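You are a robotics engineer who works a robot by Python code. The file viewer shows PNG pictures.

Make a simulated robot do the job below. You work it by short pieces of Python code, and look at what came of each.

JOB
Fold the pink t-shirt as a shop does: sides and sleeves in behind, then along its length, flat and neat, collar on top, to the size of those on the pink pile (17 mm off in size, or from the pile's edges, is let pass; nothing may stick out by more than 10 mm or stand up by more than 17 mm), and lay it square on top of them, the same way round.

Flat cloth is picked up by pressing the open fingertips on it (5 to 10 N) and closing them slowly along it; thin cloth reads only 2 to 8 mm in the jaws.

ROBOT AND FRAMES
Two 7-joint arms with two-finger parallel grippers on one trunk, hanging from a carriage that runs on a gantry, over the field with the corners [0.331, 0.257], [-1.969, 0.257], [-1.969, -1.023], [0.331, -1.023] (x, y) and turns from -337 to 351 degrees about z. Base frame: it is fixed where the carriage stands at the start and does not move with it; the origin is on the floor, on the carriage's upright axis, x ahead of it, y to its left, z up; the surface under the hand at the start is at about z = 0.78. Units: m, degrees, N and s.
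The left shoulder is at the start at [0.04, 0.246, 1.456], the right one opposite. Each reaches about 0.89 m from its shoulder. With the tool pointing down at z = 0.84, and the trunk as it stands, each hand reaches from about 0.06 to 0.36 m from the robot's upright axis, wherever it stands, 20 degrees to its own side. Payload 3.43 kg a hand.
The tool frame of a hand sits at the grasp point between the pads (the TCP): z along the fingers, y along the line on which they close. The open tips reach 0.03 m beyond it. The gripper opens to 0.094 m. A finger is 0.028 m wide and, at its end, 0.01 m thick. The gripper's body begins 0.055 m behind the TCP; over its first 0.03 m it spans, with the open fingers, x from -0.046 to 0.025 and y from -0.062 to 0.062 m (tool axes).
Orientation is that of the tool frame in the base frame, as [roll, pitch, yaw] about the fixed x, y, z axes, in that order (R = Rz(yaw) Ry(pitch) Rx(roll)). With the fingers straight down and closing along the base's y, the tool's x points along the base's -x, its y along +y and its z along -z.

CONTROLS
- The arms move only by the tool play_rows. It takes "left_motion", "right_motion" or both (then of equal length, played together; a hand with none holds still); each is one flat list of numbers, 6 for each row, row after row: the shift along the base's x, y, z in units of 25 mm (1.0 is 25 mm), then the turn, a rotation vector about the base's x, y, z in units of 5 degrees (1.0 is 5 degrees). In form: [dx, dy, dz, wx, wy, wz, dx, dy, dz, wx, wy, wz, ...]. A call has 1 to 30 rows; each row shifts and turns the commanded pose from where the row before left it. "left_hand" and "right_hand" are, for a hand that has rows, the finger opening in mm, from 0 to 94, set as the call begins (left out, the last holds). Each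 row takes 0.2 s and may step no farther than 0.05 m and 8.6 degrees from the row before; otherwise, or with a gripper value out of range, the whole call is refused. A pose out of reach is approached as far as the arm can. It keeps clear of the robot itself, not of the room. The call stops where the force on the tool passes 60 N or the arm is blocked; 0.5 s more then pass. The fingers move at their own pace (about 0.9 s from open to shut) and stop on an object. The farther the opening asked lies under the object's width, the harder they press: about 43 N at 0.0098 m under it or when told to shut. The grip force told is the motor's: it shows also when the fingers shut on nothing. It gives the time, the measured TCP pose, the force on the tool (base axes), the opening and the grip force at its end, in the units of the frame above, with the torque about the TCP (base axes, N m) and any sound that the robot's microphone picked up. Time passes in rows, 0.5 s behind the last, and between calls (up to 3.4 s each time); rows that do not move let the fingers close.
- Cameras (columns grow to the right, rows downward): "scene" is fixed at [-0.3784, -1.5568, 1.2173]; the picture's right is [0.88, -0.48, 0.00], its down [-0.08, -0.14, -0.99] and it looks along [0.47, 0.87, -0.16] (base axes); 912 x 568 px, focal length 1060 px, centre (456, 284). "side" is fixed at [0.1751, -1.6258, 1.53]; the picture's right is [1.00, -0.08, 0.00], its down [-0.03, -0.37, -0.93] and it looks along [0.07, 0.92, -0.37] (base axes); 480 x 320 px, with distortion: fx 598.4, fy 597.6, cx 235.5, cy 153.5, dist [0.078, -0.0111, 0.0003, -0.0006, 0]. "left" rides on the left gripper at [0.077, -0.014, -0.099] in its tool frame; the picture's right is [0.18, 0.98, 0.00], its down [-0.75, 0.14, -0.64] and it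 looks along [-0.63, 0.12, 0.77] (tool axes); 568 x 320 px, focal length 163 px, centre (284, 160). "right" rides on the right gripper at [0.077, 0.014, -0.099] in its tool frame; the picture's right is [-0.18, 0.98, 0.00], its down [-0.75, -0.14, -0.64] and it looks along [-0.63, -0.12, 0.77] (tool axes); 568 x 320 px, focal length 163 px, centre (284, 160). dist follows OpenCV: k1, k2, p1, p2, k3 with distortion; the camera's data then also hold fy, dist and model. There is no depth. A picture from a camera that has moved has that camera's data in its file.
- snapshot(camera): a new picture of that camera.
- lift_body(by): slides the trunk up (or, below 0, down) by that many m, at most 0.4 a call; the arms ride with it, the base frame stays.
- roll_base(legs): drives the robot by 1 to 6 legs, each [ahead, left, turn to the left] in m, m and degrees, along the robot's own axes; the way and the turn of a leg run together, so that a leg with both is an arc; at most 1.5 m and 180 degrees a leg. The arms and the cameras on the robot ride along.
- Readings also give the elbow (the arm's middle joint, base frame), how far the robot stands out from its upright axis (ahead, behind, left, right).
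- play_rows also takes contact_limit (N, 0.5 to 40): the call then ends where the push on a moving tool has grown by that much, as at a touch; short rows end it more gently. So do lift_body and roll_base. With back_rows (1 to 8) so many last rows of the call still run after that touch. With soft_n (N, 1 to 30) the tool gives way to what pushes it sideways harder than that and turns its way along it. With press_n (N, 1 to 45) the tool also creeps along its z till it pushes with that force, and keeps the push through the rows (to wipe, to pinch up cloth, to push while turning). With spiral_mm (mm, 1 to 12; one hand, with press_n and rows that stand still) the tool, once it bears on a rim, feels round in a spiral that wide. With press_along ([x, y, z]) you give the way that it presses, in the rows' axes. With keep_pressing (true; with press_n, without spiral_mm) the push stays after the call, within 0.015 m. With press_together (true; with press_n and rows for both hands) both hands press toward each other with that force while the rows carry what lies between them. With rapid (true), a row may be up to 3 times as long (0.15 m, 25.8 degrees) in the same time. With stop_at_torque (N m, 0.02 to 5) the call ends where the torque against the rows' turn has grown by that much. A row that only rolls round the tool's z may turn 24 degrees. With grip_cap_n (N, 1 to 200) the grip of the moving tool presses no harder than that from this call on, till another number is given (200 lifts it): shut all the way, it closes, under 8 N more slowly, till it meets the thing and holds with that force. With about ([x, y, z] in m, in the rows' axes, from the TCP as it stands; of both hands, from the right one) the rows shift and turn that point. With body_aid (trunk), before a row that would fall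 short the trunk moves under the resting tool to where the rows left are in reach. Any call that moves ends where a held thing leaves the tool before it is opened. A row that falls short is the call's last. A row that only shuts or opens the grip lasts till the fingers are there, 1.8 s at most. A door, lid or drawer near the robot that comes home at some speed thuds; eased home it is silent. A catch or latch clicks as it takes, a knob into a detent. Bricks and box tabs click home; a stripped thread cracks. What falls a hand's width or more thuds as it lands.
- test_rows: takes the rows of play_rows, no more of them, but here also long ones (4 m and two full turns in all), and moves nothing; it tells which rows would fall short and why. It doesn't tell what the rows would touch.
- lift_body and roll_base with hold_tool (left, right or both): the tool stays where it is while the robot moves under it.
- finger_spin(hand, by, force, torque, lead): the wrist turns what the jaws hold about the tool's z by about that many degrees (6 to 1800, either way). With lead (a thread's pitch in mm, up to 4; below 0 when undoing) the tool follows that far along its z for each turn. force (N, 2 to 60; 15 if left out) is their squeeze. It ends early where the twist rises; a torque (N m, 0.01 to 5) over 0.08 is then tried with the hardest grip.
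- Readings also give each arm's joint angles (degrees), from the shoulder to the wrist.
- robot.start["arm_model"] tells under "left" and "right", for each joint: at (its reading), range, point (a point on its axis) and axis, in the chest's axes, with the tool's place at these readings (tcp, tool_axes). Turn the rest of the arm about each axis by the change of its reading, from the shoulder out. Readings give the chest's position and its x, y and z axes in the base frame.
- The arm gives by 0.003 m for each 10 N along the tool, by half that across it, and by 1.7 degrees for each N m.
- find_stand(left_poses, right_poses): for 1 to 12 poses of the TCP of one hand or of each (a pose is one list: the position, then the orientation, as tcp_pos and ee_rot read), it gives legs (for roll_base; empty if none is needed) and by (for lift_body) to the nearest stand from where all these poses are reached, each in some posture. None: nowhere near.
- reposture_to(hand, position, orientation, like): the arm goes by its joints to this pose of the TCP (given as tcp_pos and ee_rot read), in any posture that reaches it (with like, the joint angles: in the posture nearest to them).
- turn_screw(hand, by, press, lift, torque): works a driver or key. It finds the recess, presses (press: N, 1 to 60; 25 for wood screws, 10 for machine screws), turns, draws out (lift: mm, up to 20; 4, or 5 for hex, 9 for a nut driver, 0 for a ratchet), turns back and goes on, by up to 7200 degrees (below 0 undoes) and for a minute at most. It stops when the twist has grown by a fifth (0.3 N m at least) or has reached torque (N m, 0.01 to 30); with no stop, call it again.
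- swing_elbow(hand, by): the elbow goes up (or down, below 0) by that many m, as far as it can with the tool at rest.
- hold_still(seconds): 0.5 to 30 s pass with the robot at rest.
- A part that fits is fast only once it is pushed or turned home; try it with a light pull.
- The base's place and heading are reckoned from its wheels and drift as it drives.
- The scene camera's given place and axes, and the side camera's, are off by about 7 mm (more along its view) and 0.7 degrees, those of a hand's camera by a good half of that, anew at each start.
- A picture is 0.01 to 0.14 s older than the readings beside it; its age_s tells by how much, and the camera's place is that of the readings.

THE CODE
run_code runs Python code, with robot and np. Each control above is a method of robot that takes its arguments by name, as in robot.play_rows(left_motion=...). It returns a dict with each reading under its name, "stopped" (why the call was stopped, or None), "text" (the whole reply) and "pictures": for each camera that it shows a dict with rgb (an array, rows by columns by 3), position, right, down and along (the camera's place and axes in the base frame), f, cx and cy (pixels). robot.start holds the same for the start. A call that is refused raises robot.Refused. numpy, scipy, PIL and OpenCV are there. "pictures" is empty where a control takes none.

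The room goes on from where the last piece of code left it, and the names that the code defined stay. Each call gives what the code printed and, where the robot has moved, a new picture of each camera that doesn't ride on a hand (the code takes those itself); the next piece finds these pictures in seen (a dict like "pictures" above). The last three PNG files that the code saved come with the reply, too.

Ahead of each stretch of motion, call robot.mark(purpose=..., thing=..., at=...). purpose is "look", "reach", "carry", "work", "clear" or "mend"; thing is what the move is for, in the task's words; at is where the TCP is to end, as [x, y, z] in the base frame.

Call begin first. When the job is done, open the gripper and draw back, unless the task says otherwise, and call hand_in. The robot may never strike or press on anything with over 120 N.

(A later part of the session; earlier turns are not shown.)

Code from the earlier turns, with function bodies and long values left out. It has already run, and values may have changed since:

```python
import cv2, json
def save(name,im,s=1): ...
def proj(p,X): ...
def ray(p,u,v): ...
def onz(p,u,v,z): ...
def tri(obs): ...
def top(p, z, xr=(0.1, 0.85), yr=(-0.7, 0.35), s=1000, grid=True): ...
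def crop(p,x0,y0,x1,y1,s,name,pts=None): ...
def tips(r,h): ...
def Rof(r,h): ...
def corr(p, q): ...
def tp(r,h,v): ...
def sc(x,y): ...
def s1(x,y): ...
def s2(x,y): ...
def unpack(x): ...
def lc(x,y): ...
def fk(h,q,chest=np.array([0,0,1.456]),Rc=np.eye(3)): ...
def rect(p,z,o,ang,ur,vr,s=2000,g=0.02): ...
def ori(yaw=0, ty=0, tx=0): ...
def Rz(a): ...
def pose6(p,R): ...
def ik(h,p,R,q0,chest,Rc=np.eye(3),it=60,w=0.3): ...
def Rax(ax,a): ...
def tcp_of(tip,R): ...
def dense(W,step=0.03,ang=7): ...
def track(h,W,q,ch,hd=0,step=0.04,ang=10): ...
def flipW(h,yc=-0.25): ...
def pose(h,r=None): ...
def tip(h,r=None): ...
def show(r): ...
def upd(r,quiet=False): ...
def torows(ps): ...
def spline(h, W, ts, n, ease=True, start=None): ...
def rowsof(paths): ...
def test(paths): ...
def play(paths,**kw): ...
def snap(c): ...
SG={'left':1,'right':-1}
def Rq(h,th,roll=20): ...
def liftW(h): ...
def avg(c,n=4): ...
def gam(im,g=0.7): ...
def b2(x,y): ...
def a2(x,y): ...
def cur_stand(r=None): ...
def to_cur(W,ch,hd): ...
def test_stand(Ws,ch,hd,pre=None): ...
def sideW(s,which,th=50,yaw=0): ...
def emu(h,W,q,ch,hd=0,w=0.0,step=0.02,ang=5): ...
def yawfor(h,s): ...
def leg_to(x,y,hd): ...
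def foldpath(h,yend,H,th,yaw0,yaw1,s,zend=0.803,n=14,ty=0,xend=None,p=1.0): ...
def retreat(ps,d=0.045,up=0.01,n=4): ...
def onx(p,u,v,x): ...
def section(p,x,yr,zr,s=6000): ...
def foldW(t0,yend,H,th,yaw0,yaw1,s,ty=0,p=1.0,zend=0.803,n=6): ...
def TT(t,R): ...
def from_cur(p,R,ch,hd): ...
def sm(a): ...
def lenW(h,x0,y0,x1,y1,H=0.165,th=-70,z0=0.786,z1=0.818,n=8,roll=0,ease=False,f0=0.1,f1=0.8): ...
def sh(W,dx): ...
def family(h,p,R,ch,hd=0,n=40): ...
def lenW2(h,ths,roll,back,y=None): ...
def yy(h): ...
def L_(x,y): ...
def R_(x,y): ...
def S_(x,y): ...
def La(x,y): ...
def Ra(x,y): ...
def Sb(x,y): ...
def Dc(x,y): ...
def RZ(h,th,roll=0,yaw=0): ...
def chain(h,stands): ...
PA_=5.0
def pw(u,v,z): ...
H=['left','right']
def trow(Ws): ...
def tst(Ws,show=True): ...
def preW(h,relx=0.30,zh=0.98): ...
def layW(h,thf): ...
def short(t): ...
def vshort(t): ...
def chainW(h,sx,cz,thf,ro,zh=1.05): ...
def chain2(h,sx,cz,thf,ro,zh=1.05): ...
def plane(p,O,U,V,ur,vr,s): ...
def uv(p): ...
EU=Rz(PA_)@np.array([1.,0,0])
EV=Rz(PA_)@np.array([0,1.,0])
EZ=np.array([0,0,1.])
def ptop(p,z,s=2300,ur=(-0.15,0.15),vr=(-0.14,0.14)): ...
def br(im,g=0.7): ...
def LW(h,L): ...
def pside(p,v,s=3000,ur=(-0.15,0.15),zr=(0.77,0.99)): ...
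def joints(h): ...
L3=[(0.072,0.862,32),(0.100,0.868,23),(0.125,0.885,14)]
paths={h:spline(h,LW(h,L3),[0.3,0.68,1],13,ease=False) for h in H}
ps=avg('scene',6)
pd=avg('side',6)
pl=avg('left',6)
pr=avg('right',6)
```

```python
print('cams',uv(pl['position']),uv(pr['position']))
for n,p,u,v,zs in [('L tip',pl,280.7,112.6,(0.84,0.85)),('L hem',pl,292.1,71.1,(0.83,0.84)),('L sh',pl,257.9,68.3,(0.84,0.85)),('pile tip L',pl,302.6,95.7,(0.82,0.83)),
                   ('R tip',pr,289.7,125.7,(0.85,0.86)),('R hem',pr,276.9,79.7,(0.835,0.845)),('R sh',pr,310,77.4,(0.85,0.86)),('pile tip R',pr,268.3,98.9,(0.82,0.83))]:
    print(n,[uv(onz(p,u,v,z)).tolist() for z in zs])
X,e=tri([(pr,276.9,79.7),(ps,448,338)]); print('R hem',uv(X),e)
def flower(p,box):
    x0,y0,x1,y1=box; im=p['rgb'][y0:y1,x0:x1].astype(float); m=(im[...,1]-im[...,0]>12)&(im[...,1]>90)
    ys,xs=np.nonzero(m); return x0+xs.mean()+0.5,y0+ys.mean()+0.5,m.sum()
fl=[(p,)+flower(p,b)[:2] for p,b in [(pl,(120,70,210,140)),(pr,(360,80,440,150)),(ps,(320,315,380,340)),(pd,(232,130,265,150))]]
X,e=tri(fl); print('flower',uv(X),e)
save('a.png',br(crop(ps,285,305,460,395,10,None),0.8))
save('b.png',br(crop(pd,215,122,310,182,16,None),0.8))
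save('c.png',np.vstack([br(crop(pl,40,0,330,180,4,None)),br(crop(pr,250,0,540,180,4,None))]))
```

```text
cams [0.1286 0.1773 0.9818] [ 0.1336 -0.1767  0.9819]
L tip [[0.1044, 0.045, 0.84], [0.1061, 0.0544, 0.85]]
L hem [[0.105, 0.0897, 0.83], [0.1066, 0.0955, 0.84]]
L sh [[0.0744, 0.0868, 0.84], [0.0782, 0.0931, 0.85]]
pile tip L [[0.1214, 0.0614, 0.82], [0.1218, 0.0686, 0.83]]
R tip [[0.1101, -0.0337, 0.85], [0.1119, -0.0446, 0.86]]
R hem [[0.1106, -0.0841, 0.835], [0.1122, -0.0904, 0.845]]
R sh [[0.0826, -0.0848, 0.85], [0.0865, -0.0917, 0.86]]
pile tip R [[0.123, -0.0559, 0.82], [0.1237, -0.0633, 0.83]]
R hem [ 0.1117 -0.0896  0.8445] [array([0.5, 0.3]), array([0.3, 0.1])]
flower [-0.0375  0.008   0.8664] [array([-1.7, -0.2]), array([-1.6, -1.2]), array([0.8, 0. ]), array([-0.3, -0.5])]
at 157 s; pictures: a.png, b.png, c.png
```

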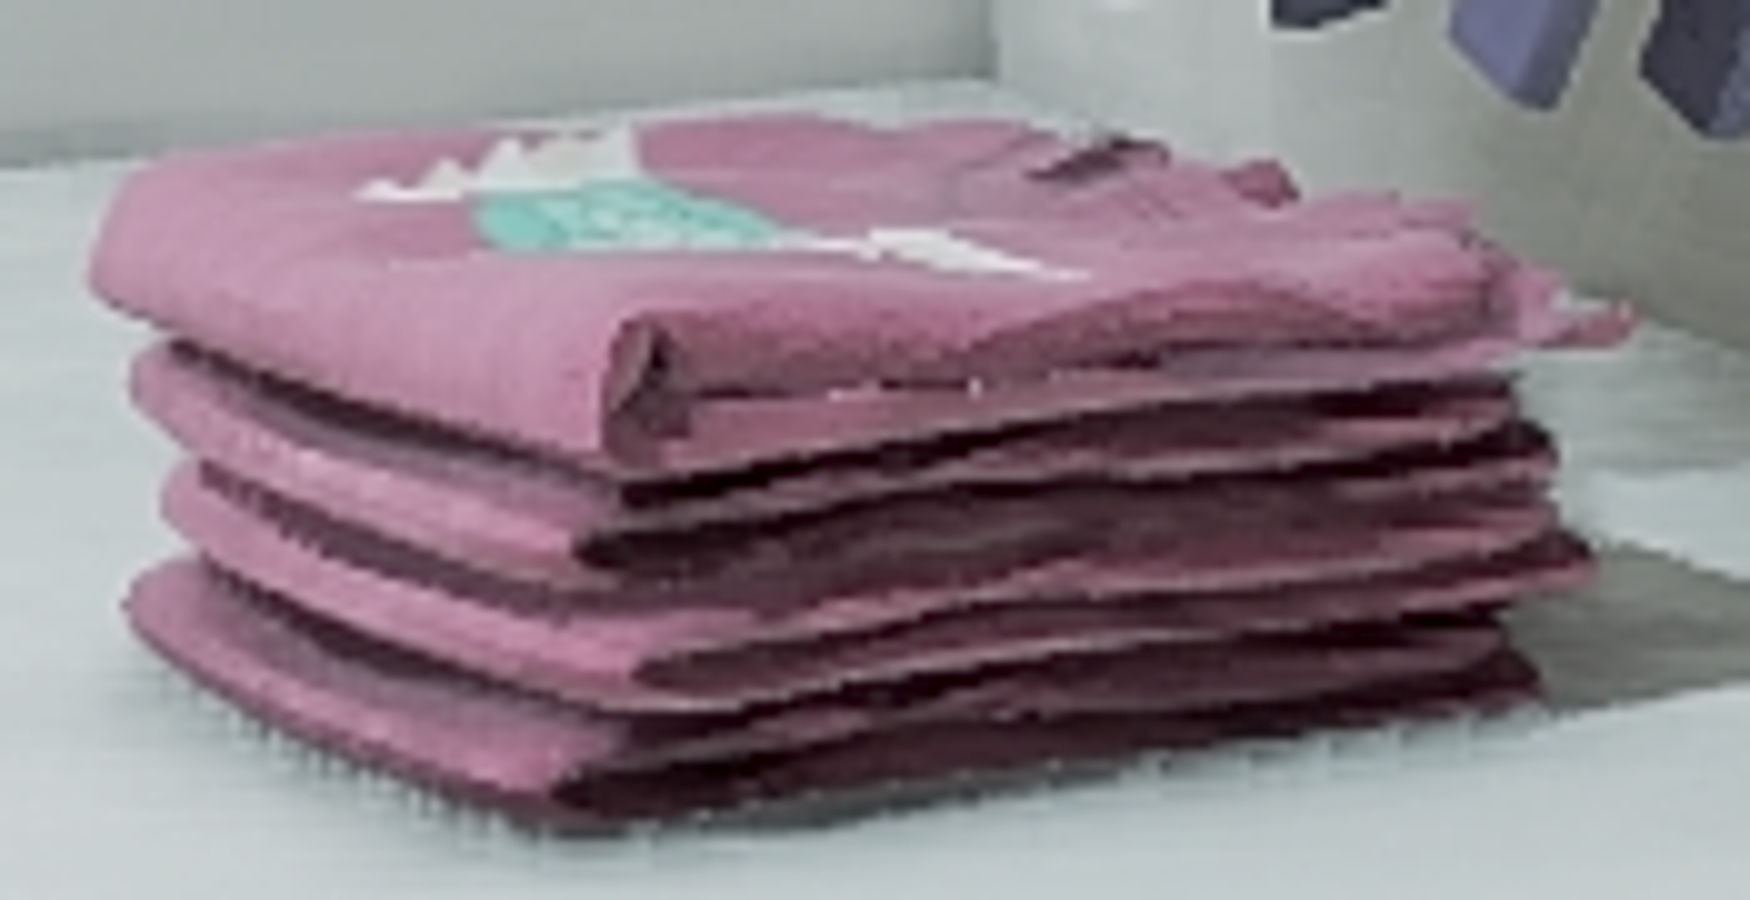

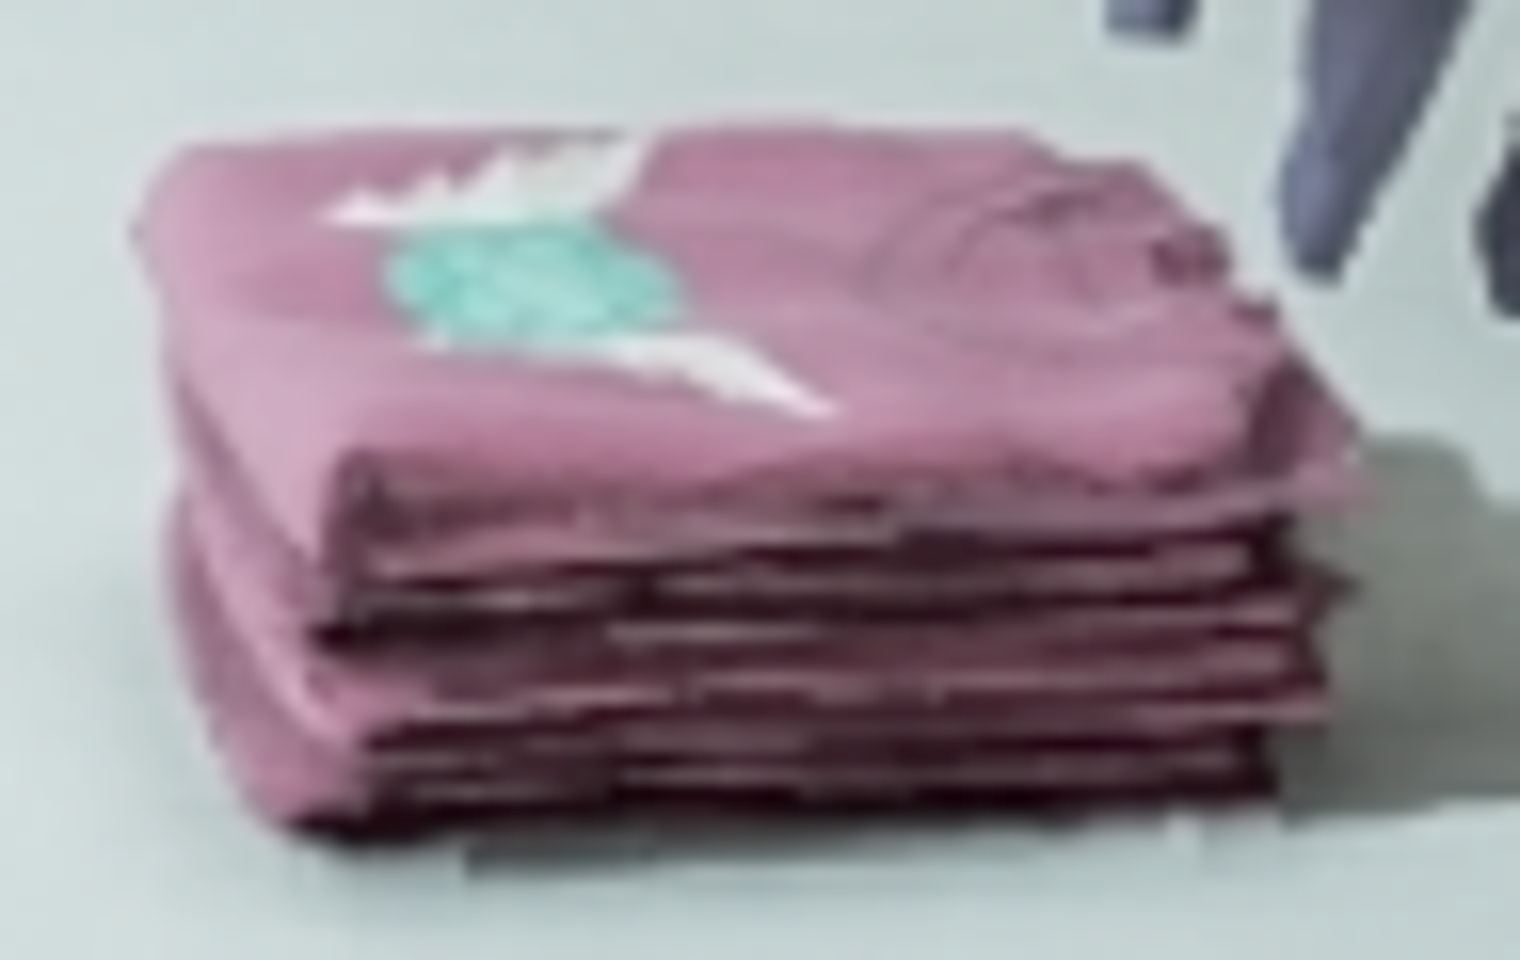

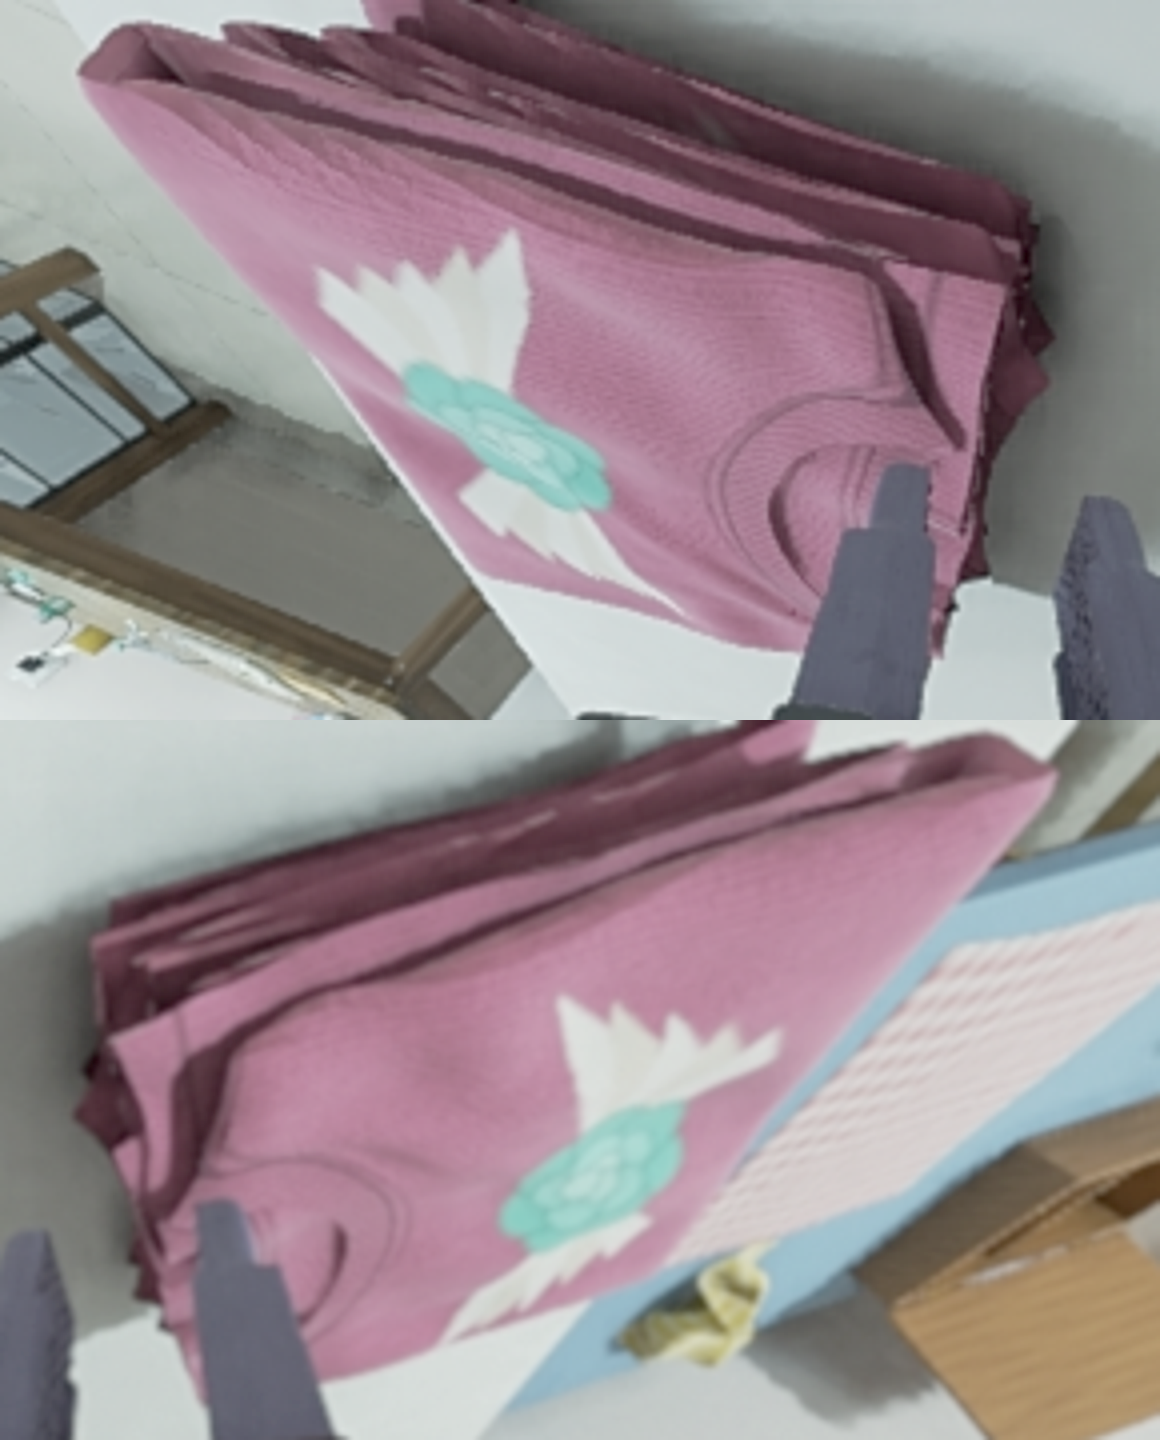

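```python
p0=dict(ps); p0['rgb']=robot.start['pictures']['scene']['rgb']
a=br(crop(p0,285,305,460,395,8,None),0.7); b=br(crop(ps,285,305,460,395,8,None),0.7)
save('a.png',np.vstack([a,b]))
ga=cv2.cvtColor(a,cv2.COLOR_RGB2GRAY); gb=cv2.cvtColor(b,cv2.COLOR_RGB2GRAY)
save('b.png',np.dstack([ga,gb,gb]))
```

```text
at 157 s; pictures: a.png, b.png
```

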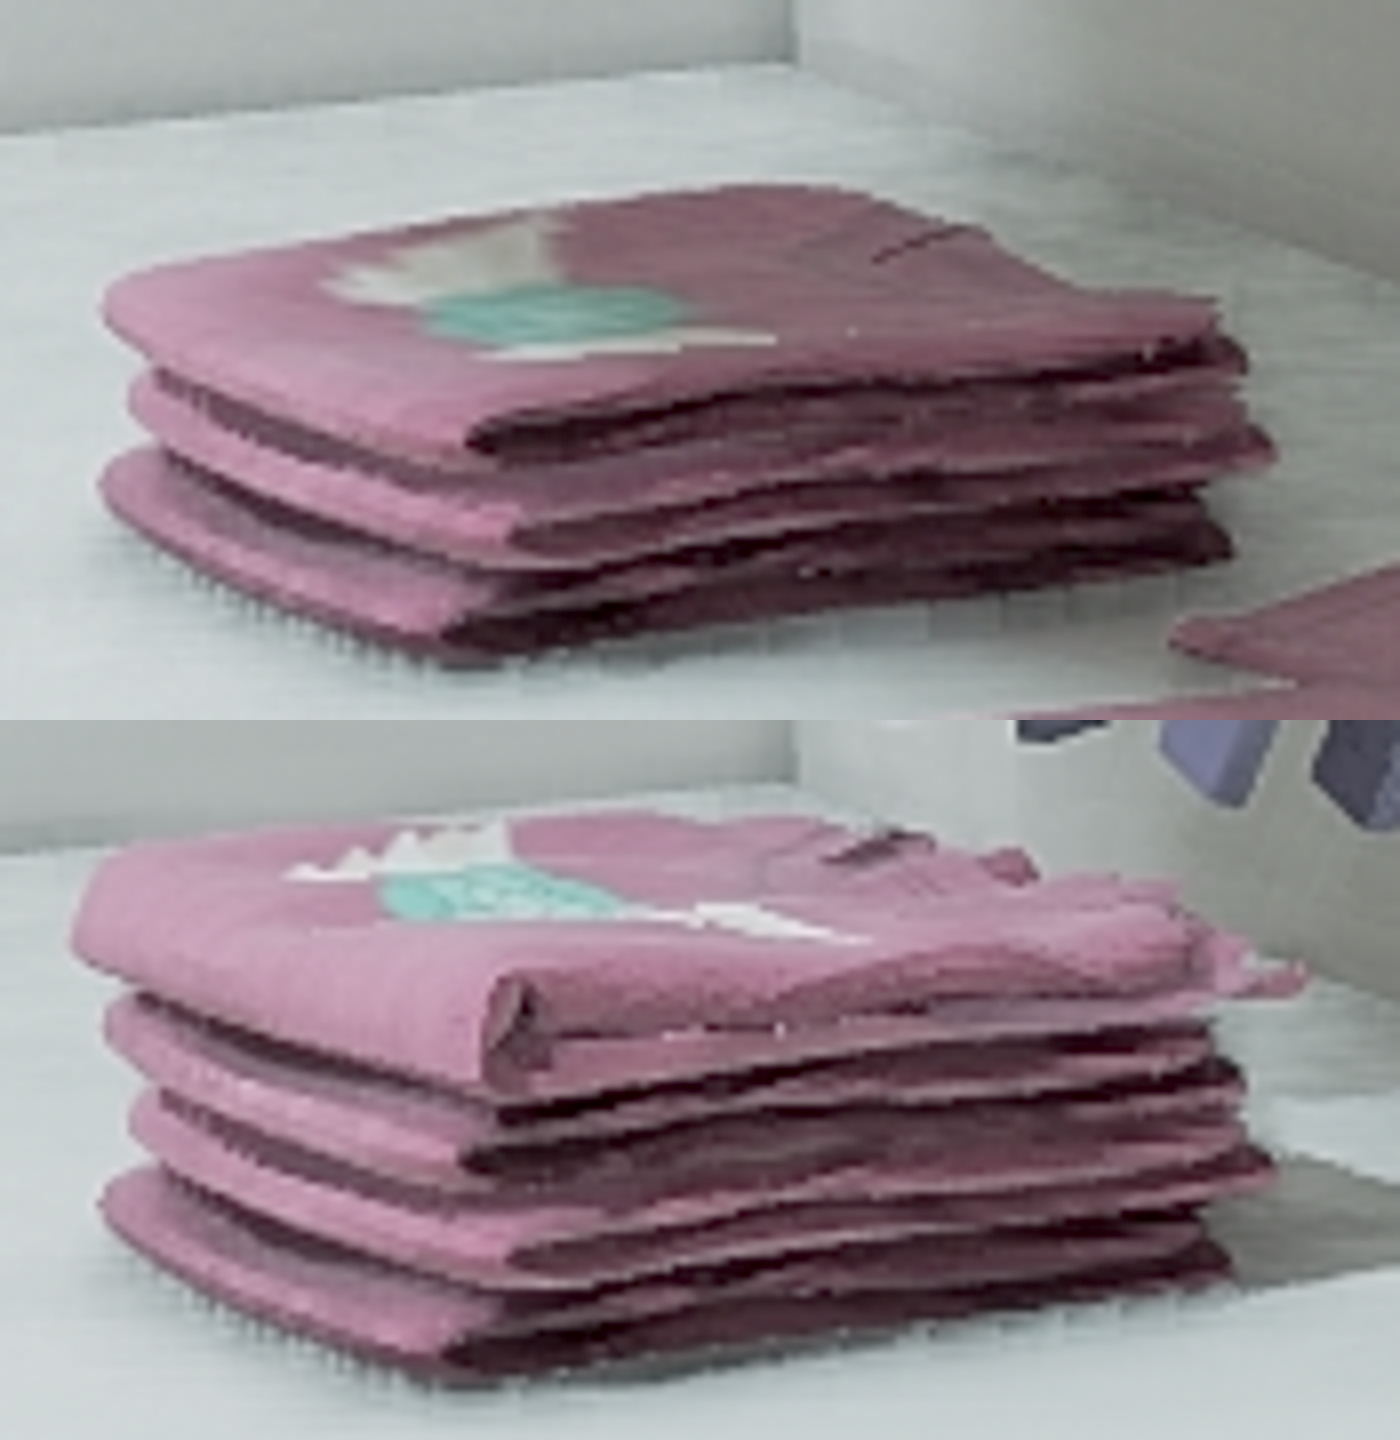

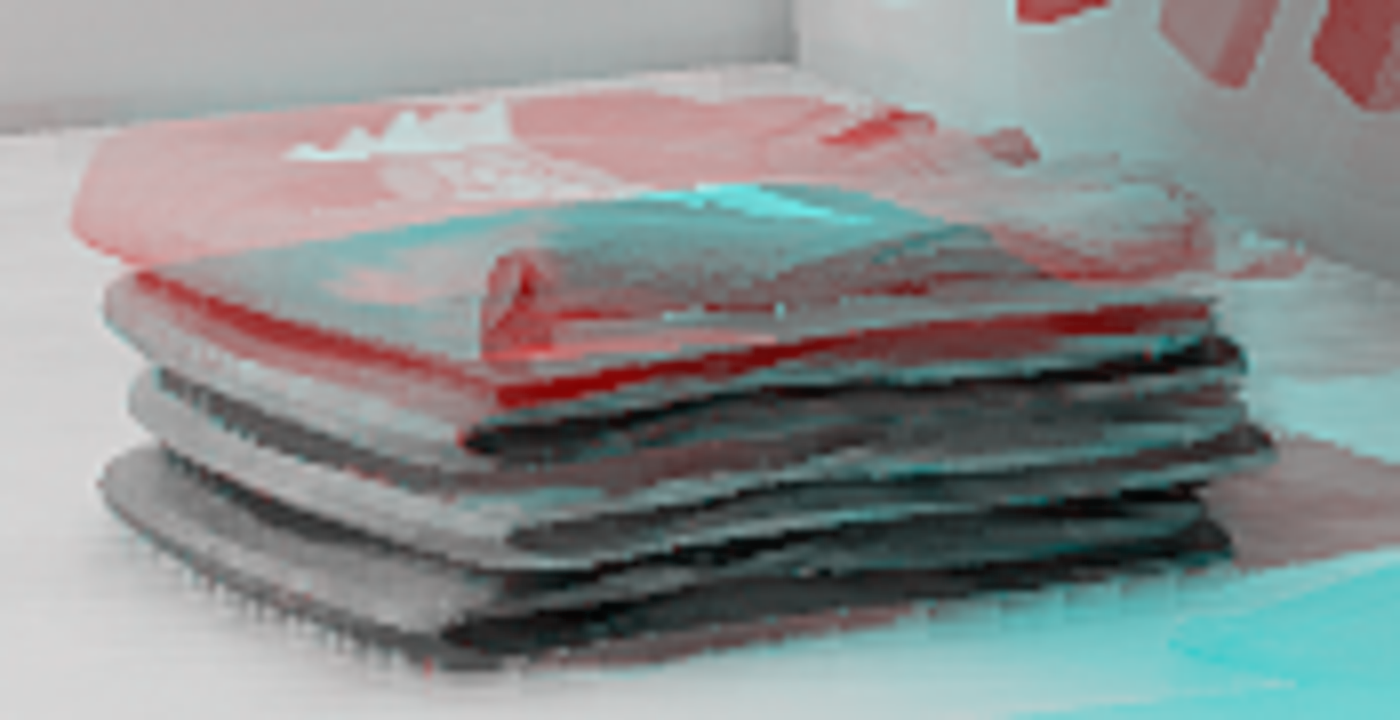

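```python
def L4(x,y): return (pl,40+x/4,y/4)
def R4(x,y): return (pr,250+x/4,(y-720)/4)
def S10(x,y): return (ps,285+x/10,305+y/10)
def D16(x,y): return (pd,215+x/16,122+y/16)
for n,o in [('R wing tip',[R4(558,993),S10(1095,275),D16(850,412),L4(690,615)]),('L wing tip',[L4(515,228),S10(632,125),D16(660,130)]),
            ('L wing low',[L4(317,270),S10(355,192),D16(320,216)]),('neck front',[L4(768,510),R4(347,1248)]),('seam front',[L4(710,500),R4(405,1220)]),
            ('R loop top',[R4(1057,772),S10(635,318),D16(350,455)]),('L tip',[(pl,280.7,112.6),S10(1168,150)]),('R sh',[(pr,310,77.4),S10(1500,268)])]:
    X,e=tri(o); print(n,uv(X),e)
```

```text
R wing tip [ 0.0098 -0.0743  0.8636] [array([-0.5,  1. ]), array([-0.3,  0. ]), array([-0.4,  0.3]), array([0.6, 0.8])]
L wing tip [0.0054 0.0851 0.8667] [array([2.2, 0.9]), array([-0.5, -0.2]), array([-0.2, -0.1])]
L wing low [-0.07    0.0495  0.8661] [array([-0.6,  0.6]), array([-0.7,  0.8]), array([ 0.4, -0.2])]
neck front [0.0482 0.0054 0.8546] [array([ 0.3, -0. ]), array([0.3, 0. ])]
seam front [0.0277 0.0008 0.8555] [array([ 0.6, -0.1]), array([0.6, 0.1])]
R loop top [-0.0893 -0.0922  0.8707] [array([-0.5, -0.9]), array([-0.3, -0.1]), array([ 0.1, -0.2])]
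L tip [0.1066 0.0593 0.8549] [array([-0.3, -0.4]), array([ 0.2, -0.1])]
R sh [ 0.0849 -0.0895  0.8582] [array([1. , 0.8]), array([0.5, 0.4])]
at 157 s; pictures: none, as the robot has not moved
```

```python
def SW(h,L,dv=0.062): return [(pw(u,0.003+SG[h]*dv,z),RZ(h,th,ro,PA_)) for u,z,th,ro in L]
def cat(a,b): return a+b[1:]
ok=False
for ro in [12,16,19]:
    zc=0.854+0.012*np.sin(np.radians(ro))
    paths={}
    for h in H:
        a=spline(h,SW(h,[(0.075,0.887,8,(19+ro)/2),(0.036,0.875,3,ro),(0.033,zc,3,ro)]),[0.35,0.68,1],11)
        b=spline(h,SW(h,[(0.041,zc,3,ro)]),[1],4,start=a[-1])
        paths[h]=cat(a,b)
    if test(paths): ok=True; break
print(ro,zc)
if ok:
    robot.mark(purpose='work',thing='pink t-shirt',at=[float(v) for v in paths['right'][-1][0]])
    r=play(paths)
    print(uv(tip('left')),uv(tip('right')))
    ps1,pd1=ps,pd
    ps=avg('scene',4); pd=avg('side',4); pl=avg('left',4); pr=avg('right',4)
    save('a.png',np.vstack([br(crop(ps1,285,295,470,385,8,None)),br(crop(ps,285,295,470,385,8,None))]))
    save('b.png',np.hstack([br(pside(pr,-0.090,zr=(0.77,0.93))),br(pside(pl,0.093,zr=(0.77,0.93)))]))
    save('c.png',np.hstack([br(ptop(pl,0.848,3000)),br(ptop(pr,0.848,3000))]))
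```

```text
every row is in reach
12 0.8564949402898131
t 160.1 stopped None base [0.1176, 0.1163, 5.1] [0.1196, 0.1161, 1.508]
left tip [0.4194 0.2204 0.8559] rot [-176.7, 12.2, 95.4] F [-2.3, -0.8, 1.7] w 0.032 0.1 q [45.0, 29.4, -98.7, 87.9, -45.9, -26.2, 45.3] elb [0.342, 0.522, 1.285]
right tip [0.4299 0.0968 0.8562] rot [176.8, 12.1, -85.5] F [-2.1, 0.2, 2.1] w 0.0315 0.0 q [46.3, 24.3, -100.7, 85.6, -46.4, -26.5, 48.9] elb [0.418, -0.217, 1.282]
["left joints allow a turn about the tool's z of: [250.0, -250.0]", "right joints allow a turn about the tool's z of: [250.0, -250.0]"]
[0.0402 0.0652 0.8559] [ 0.04   -0.0589  0.8562]
at 160 s; pictures: scene, side, a.png, b.png, c.png
```

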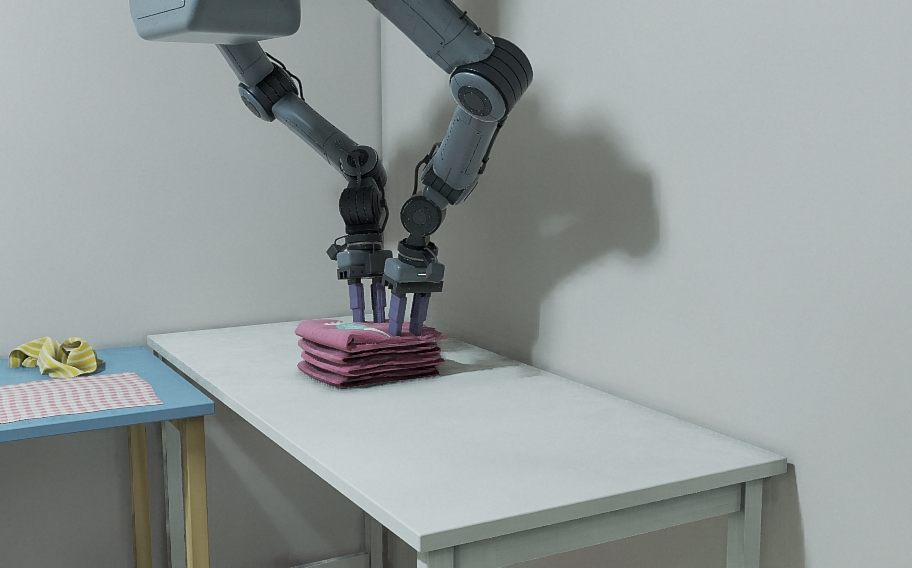

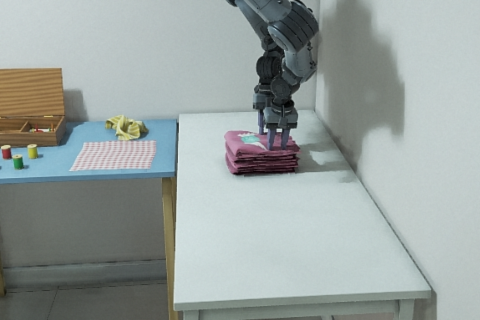

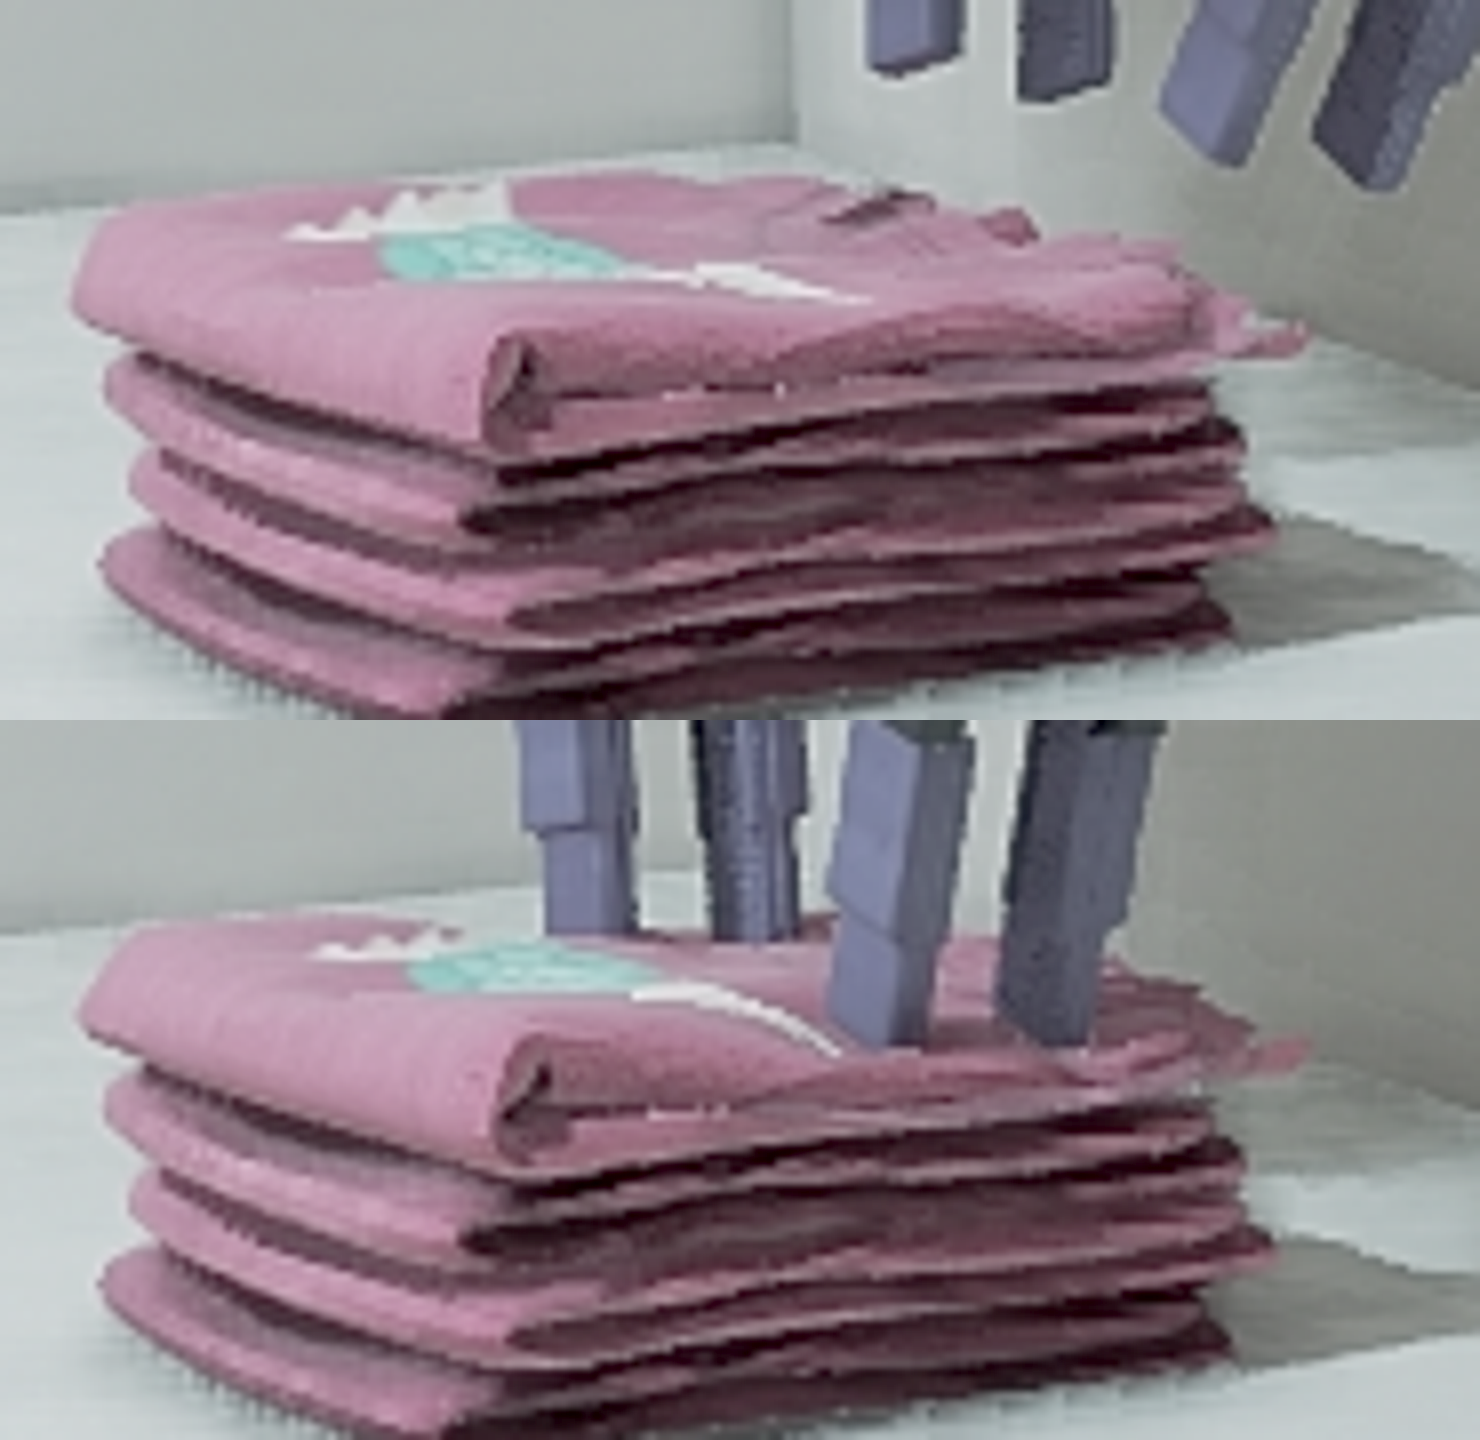

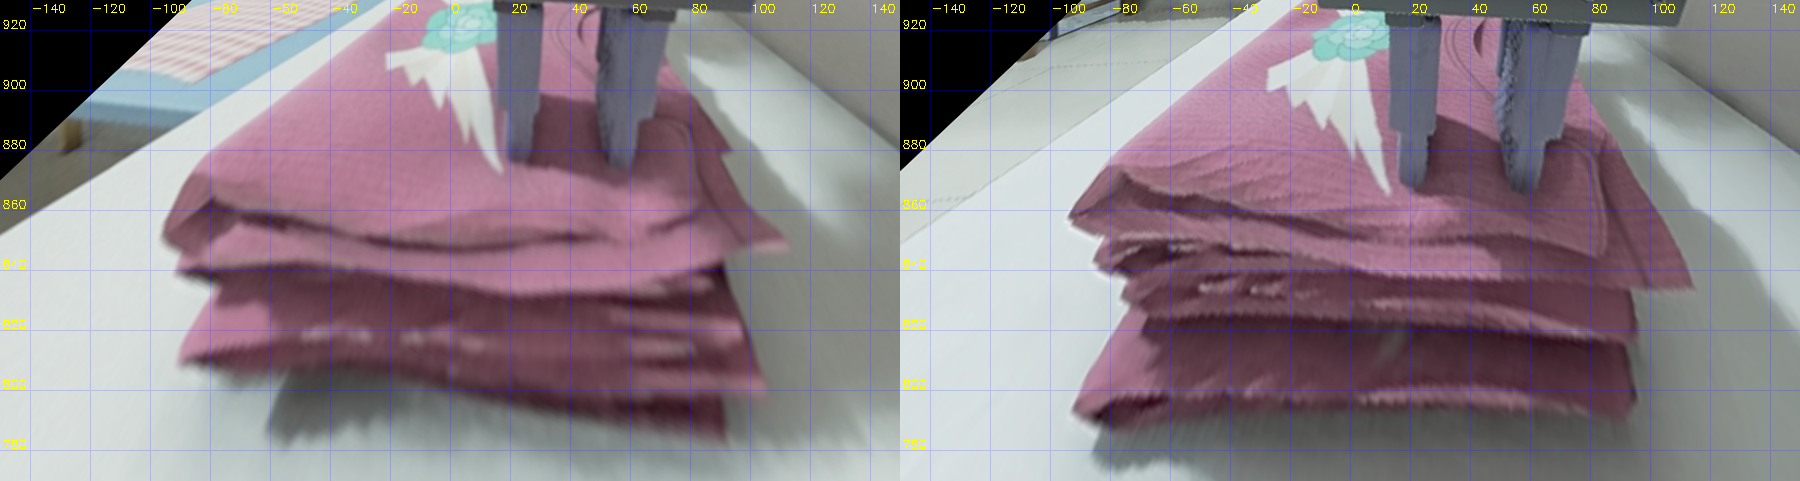

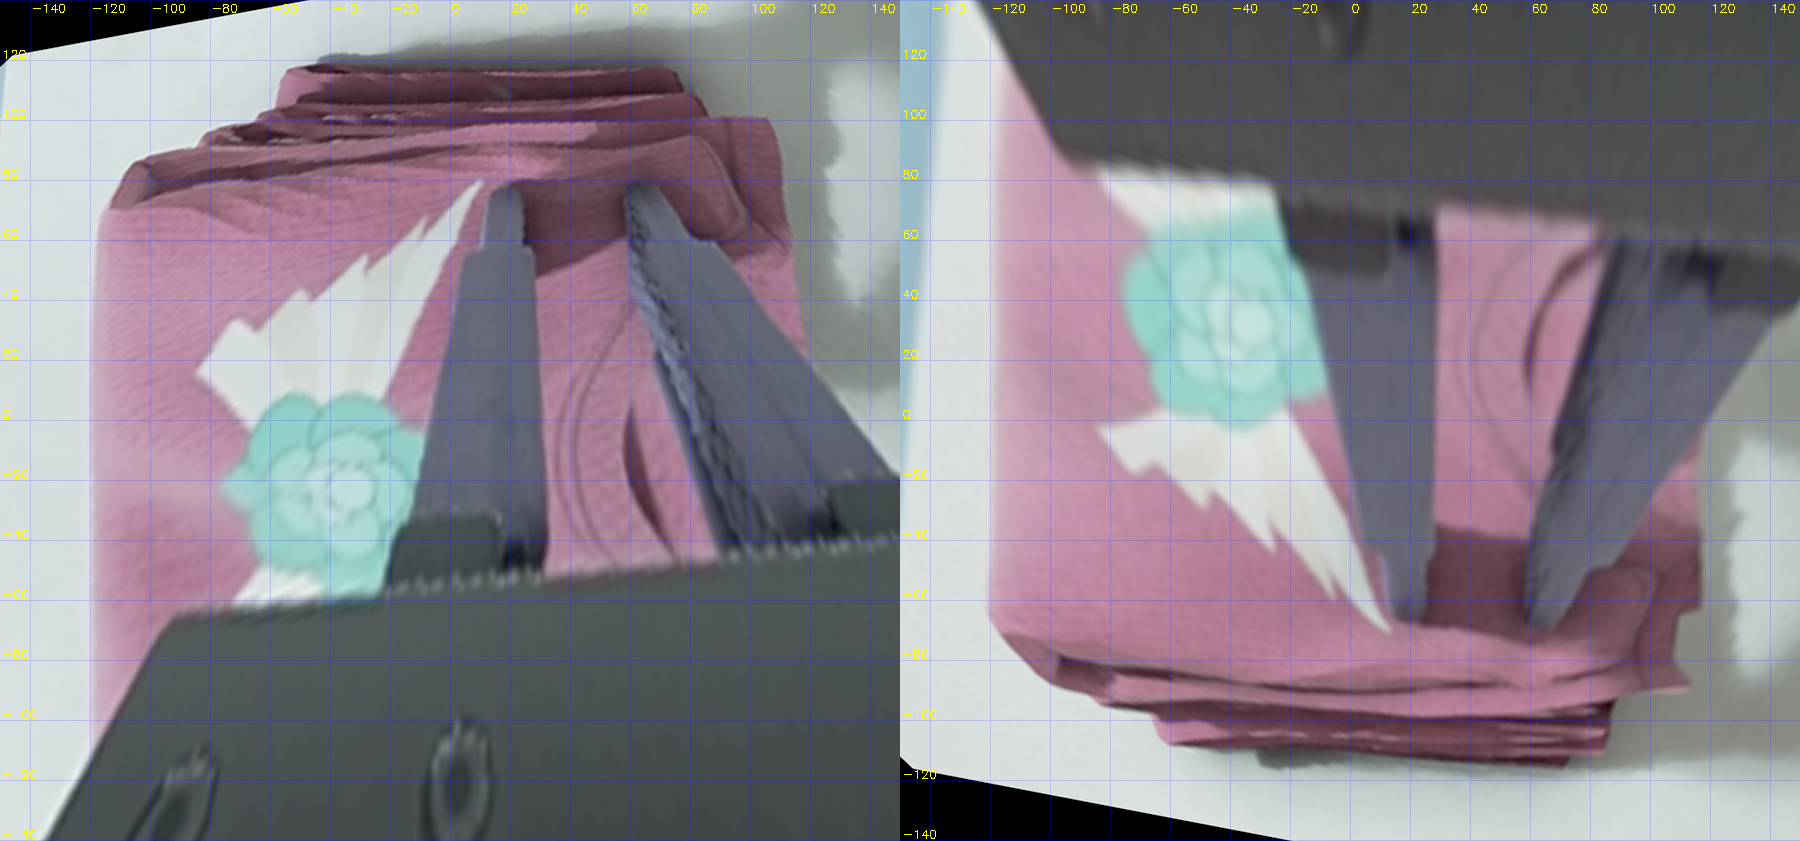

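```python
def shiftrows(du,dz,n,dv=0):
    d=(EU*du+EV*dv+EZ*dz)/n/0.025
    return [float(v) for _ in range(n) for v in list(d)+[0,0,0]]
lm=shiftrows(0.002,0.0015,1)+shiftrows(0.009,0,5); rm=shiftrows(0.0015,0.0008,1)+shiftrows(0.0075,0,5)
robot.mark(purpose='work',thing='pink t-shirt',at=[float(v) for v in pose('right')[0]+EU*0.009])
r=upd(robot.play_rows(left_motion=lm,right_motion=rm))
print(uv(tip('left')),uv(tip('right')))
def views(zt=0.848):
    global ps,pd,pl,pr,ps1
    ps1=ps
    ps=avg('scene',4); pd=avg('side',4); pl=avg('left',4); pr=avg('right',4)
    save('a.png',np.vstack([br(crop(ps1,285,295,470,385,8,None)),br(crop(ps,285,295,470,385,8,None))]))
    save('b.png',np.hstack([br(pside(pr,-0.090,zr=(0.77,0.93)),0.55),br(pside(pl,0.093,zr=(0.77,0.93)),0.55)]))
    save('c.png',np.hstack([br(ptop(pl,zt,3000),0.55),br(ptop(pr,zt,3000),0.55)]))
views()
```

```text
t 161.9 stopped None base [0.1176, 0.1163, 5.1] [0.1198, 0.1161, 1.508]
left tip [0.4306 0.2218 0.8578] rot [-176.7, 12.2, 95.4] F [-2.1, -1.0, 0.1] w 0.032 0.0 q [45.6, 29.0, -98.1, 86.6, -46.7, -25.1, 44.9] elb [0.346, 0.52, 1.287]
right tip [0.4398 0.0969 0.8569] rot [176.8, 12.1, -85.5] F [-2.4, -1.4, 1.6] w 0.0315 0.0 q [46.8, 23.9, -100.2, 84.3, -46.8, -25.5, 48.4] elb [0.42, -0.215, 1.284]
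["left joints allow a turn about the tool's z of: [250.0, -250.0]", "right joints allow a turn about the tool's z of: [250.0, -250.0]"]
[0.0515 0.0656 0.8578] [ 0.0498 -0.0596  0.8569]
at 162 s; pictures: scene, side, a.png, b.png, c.png
```

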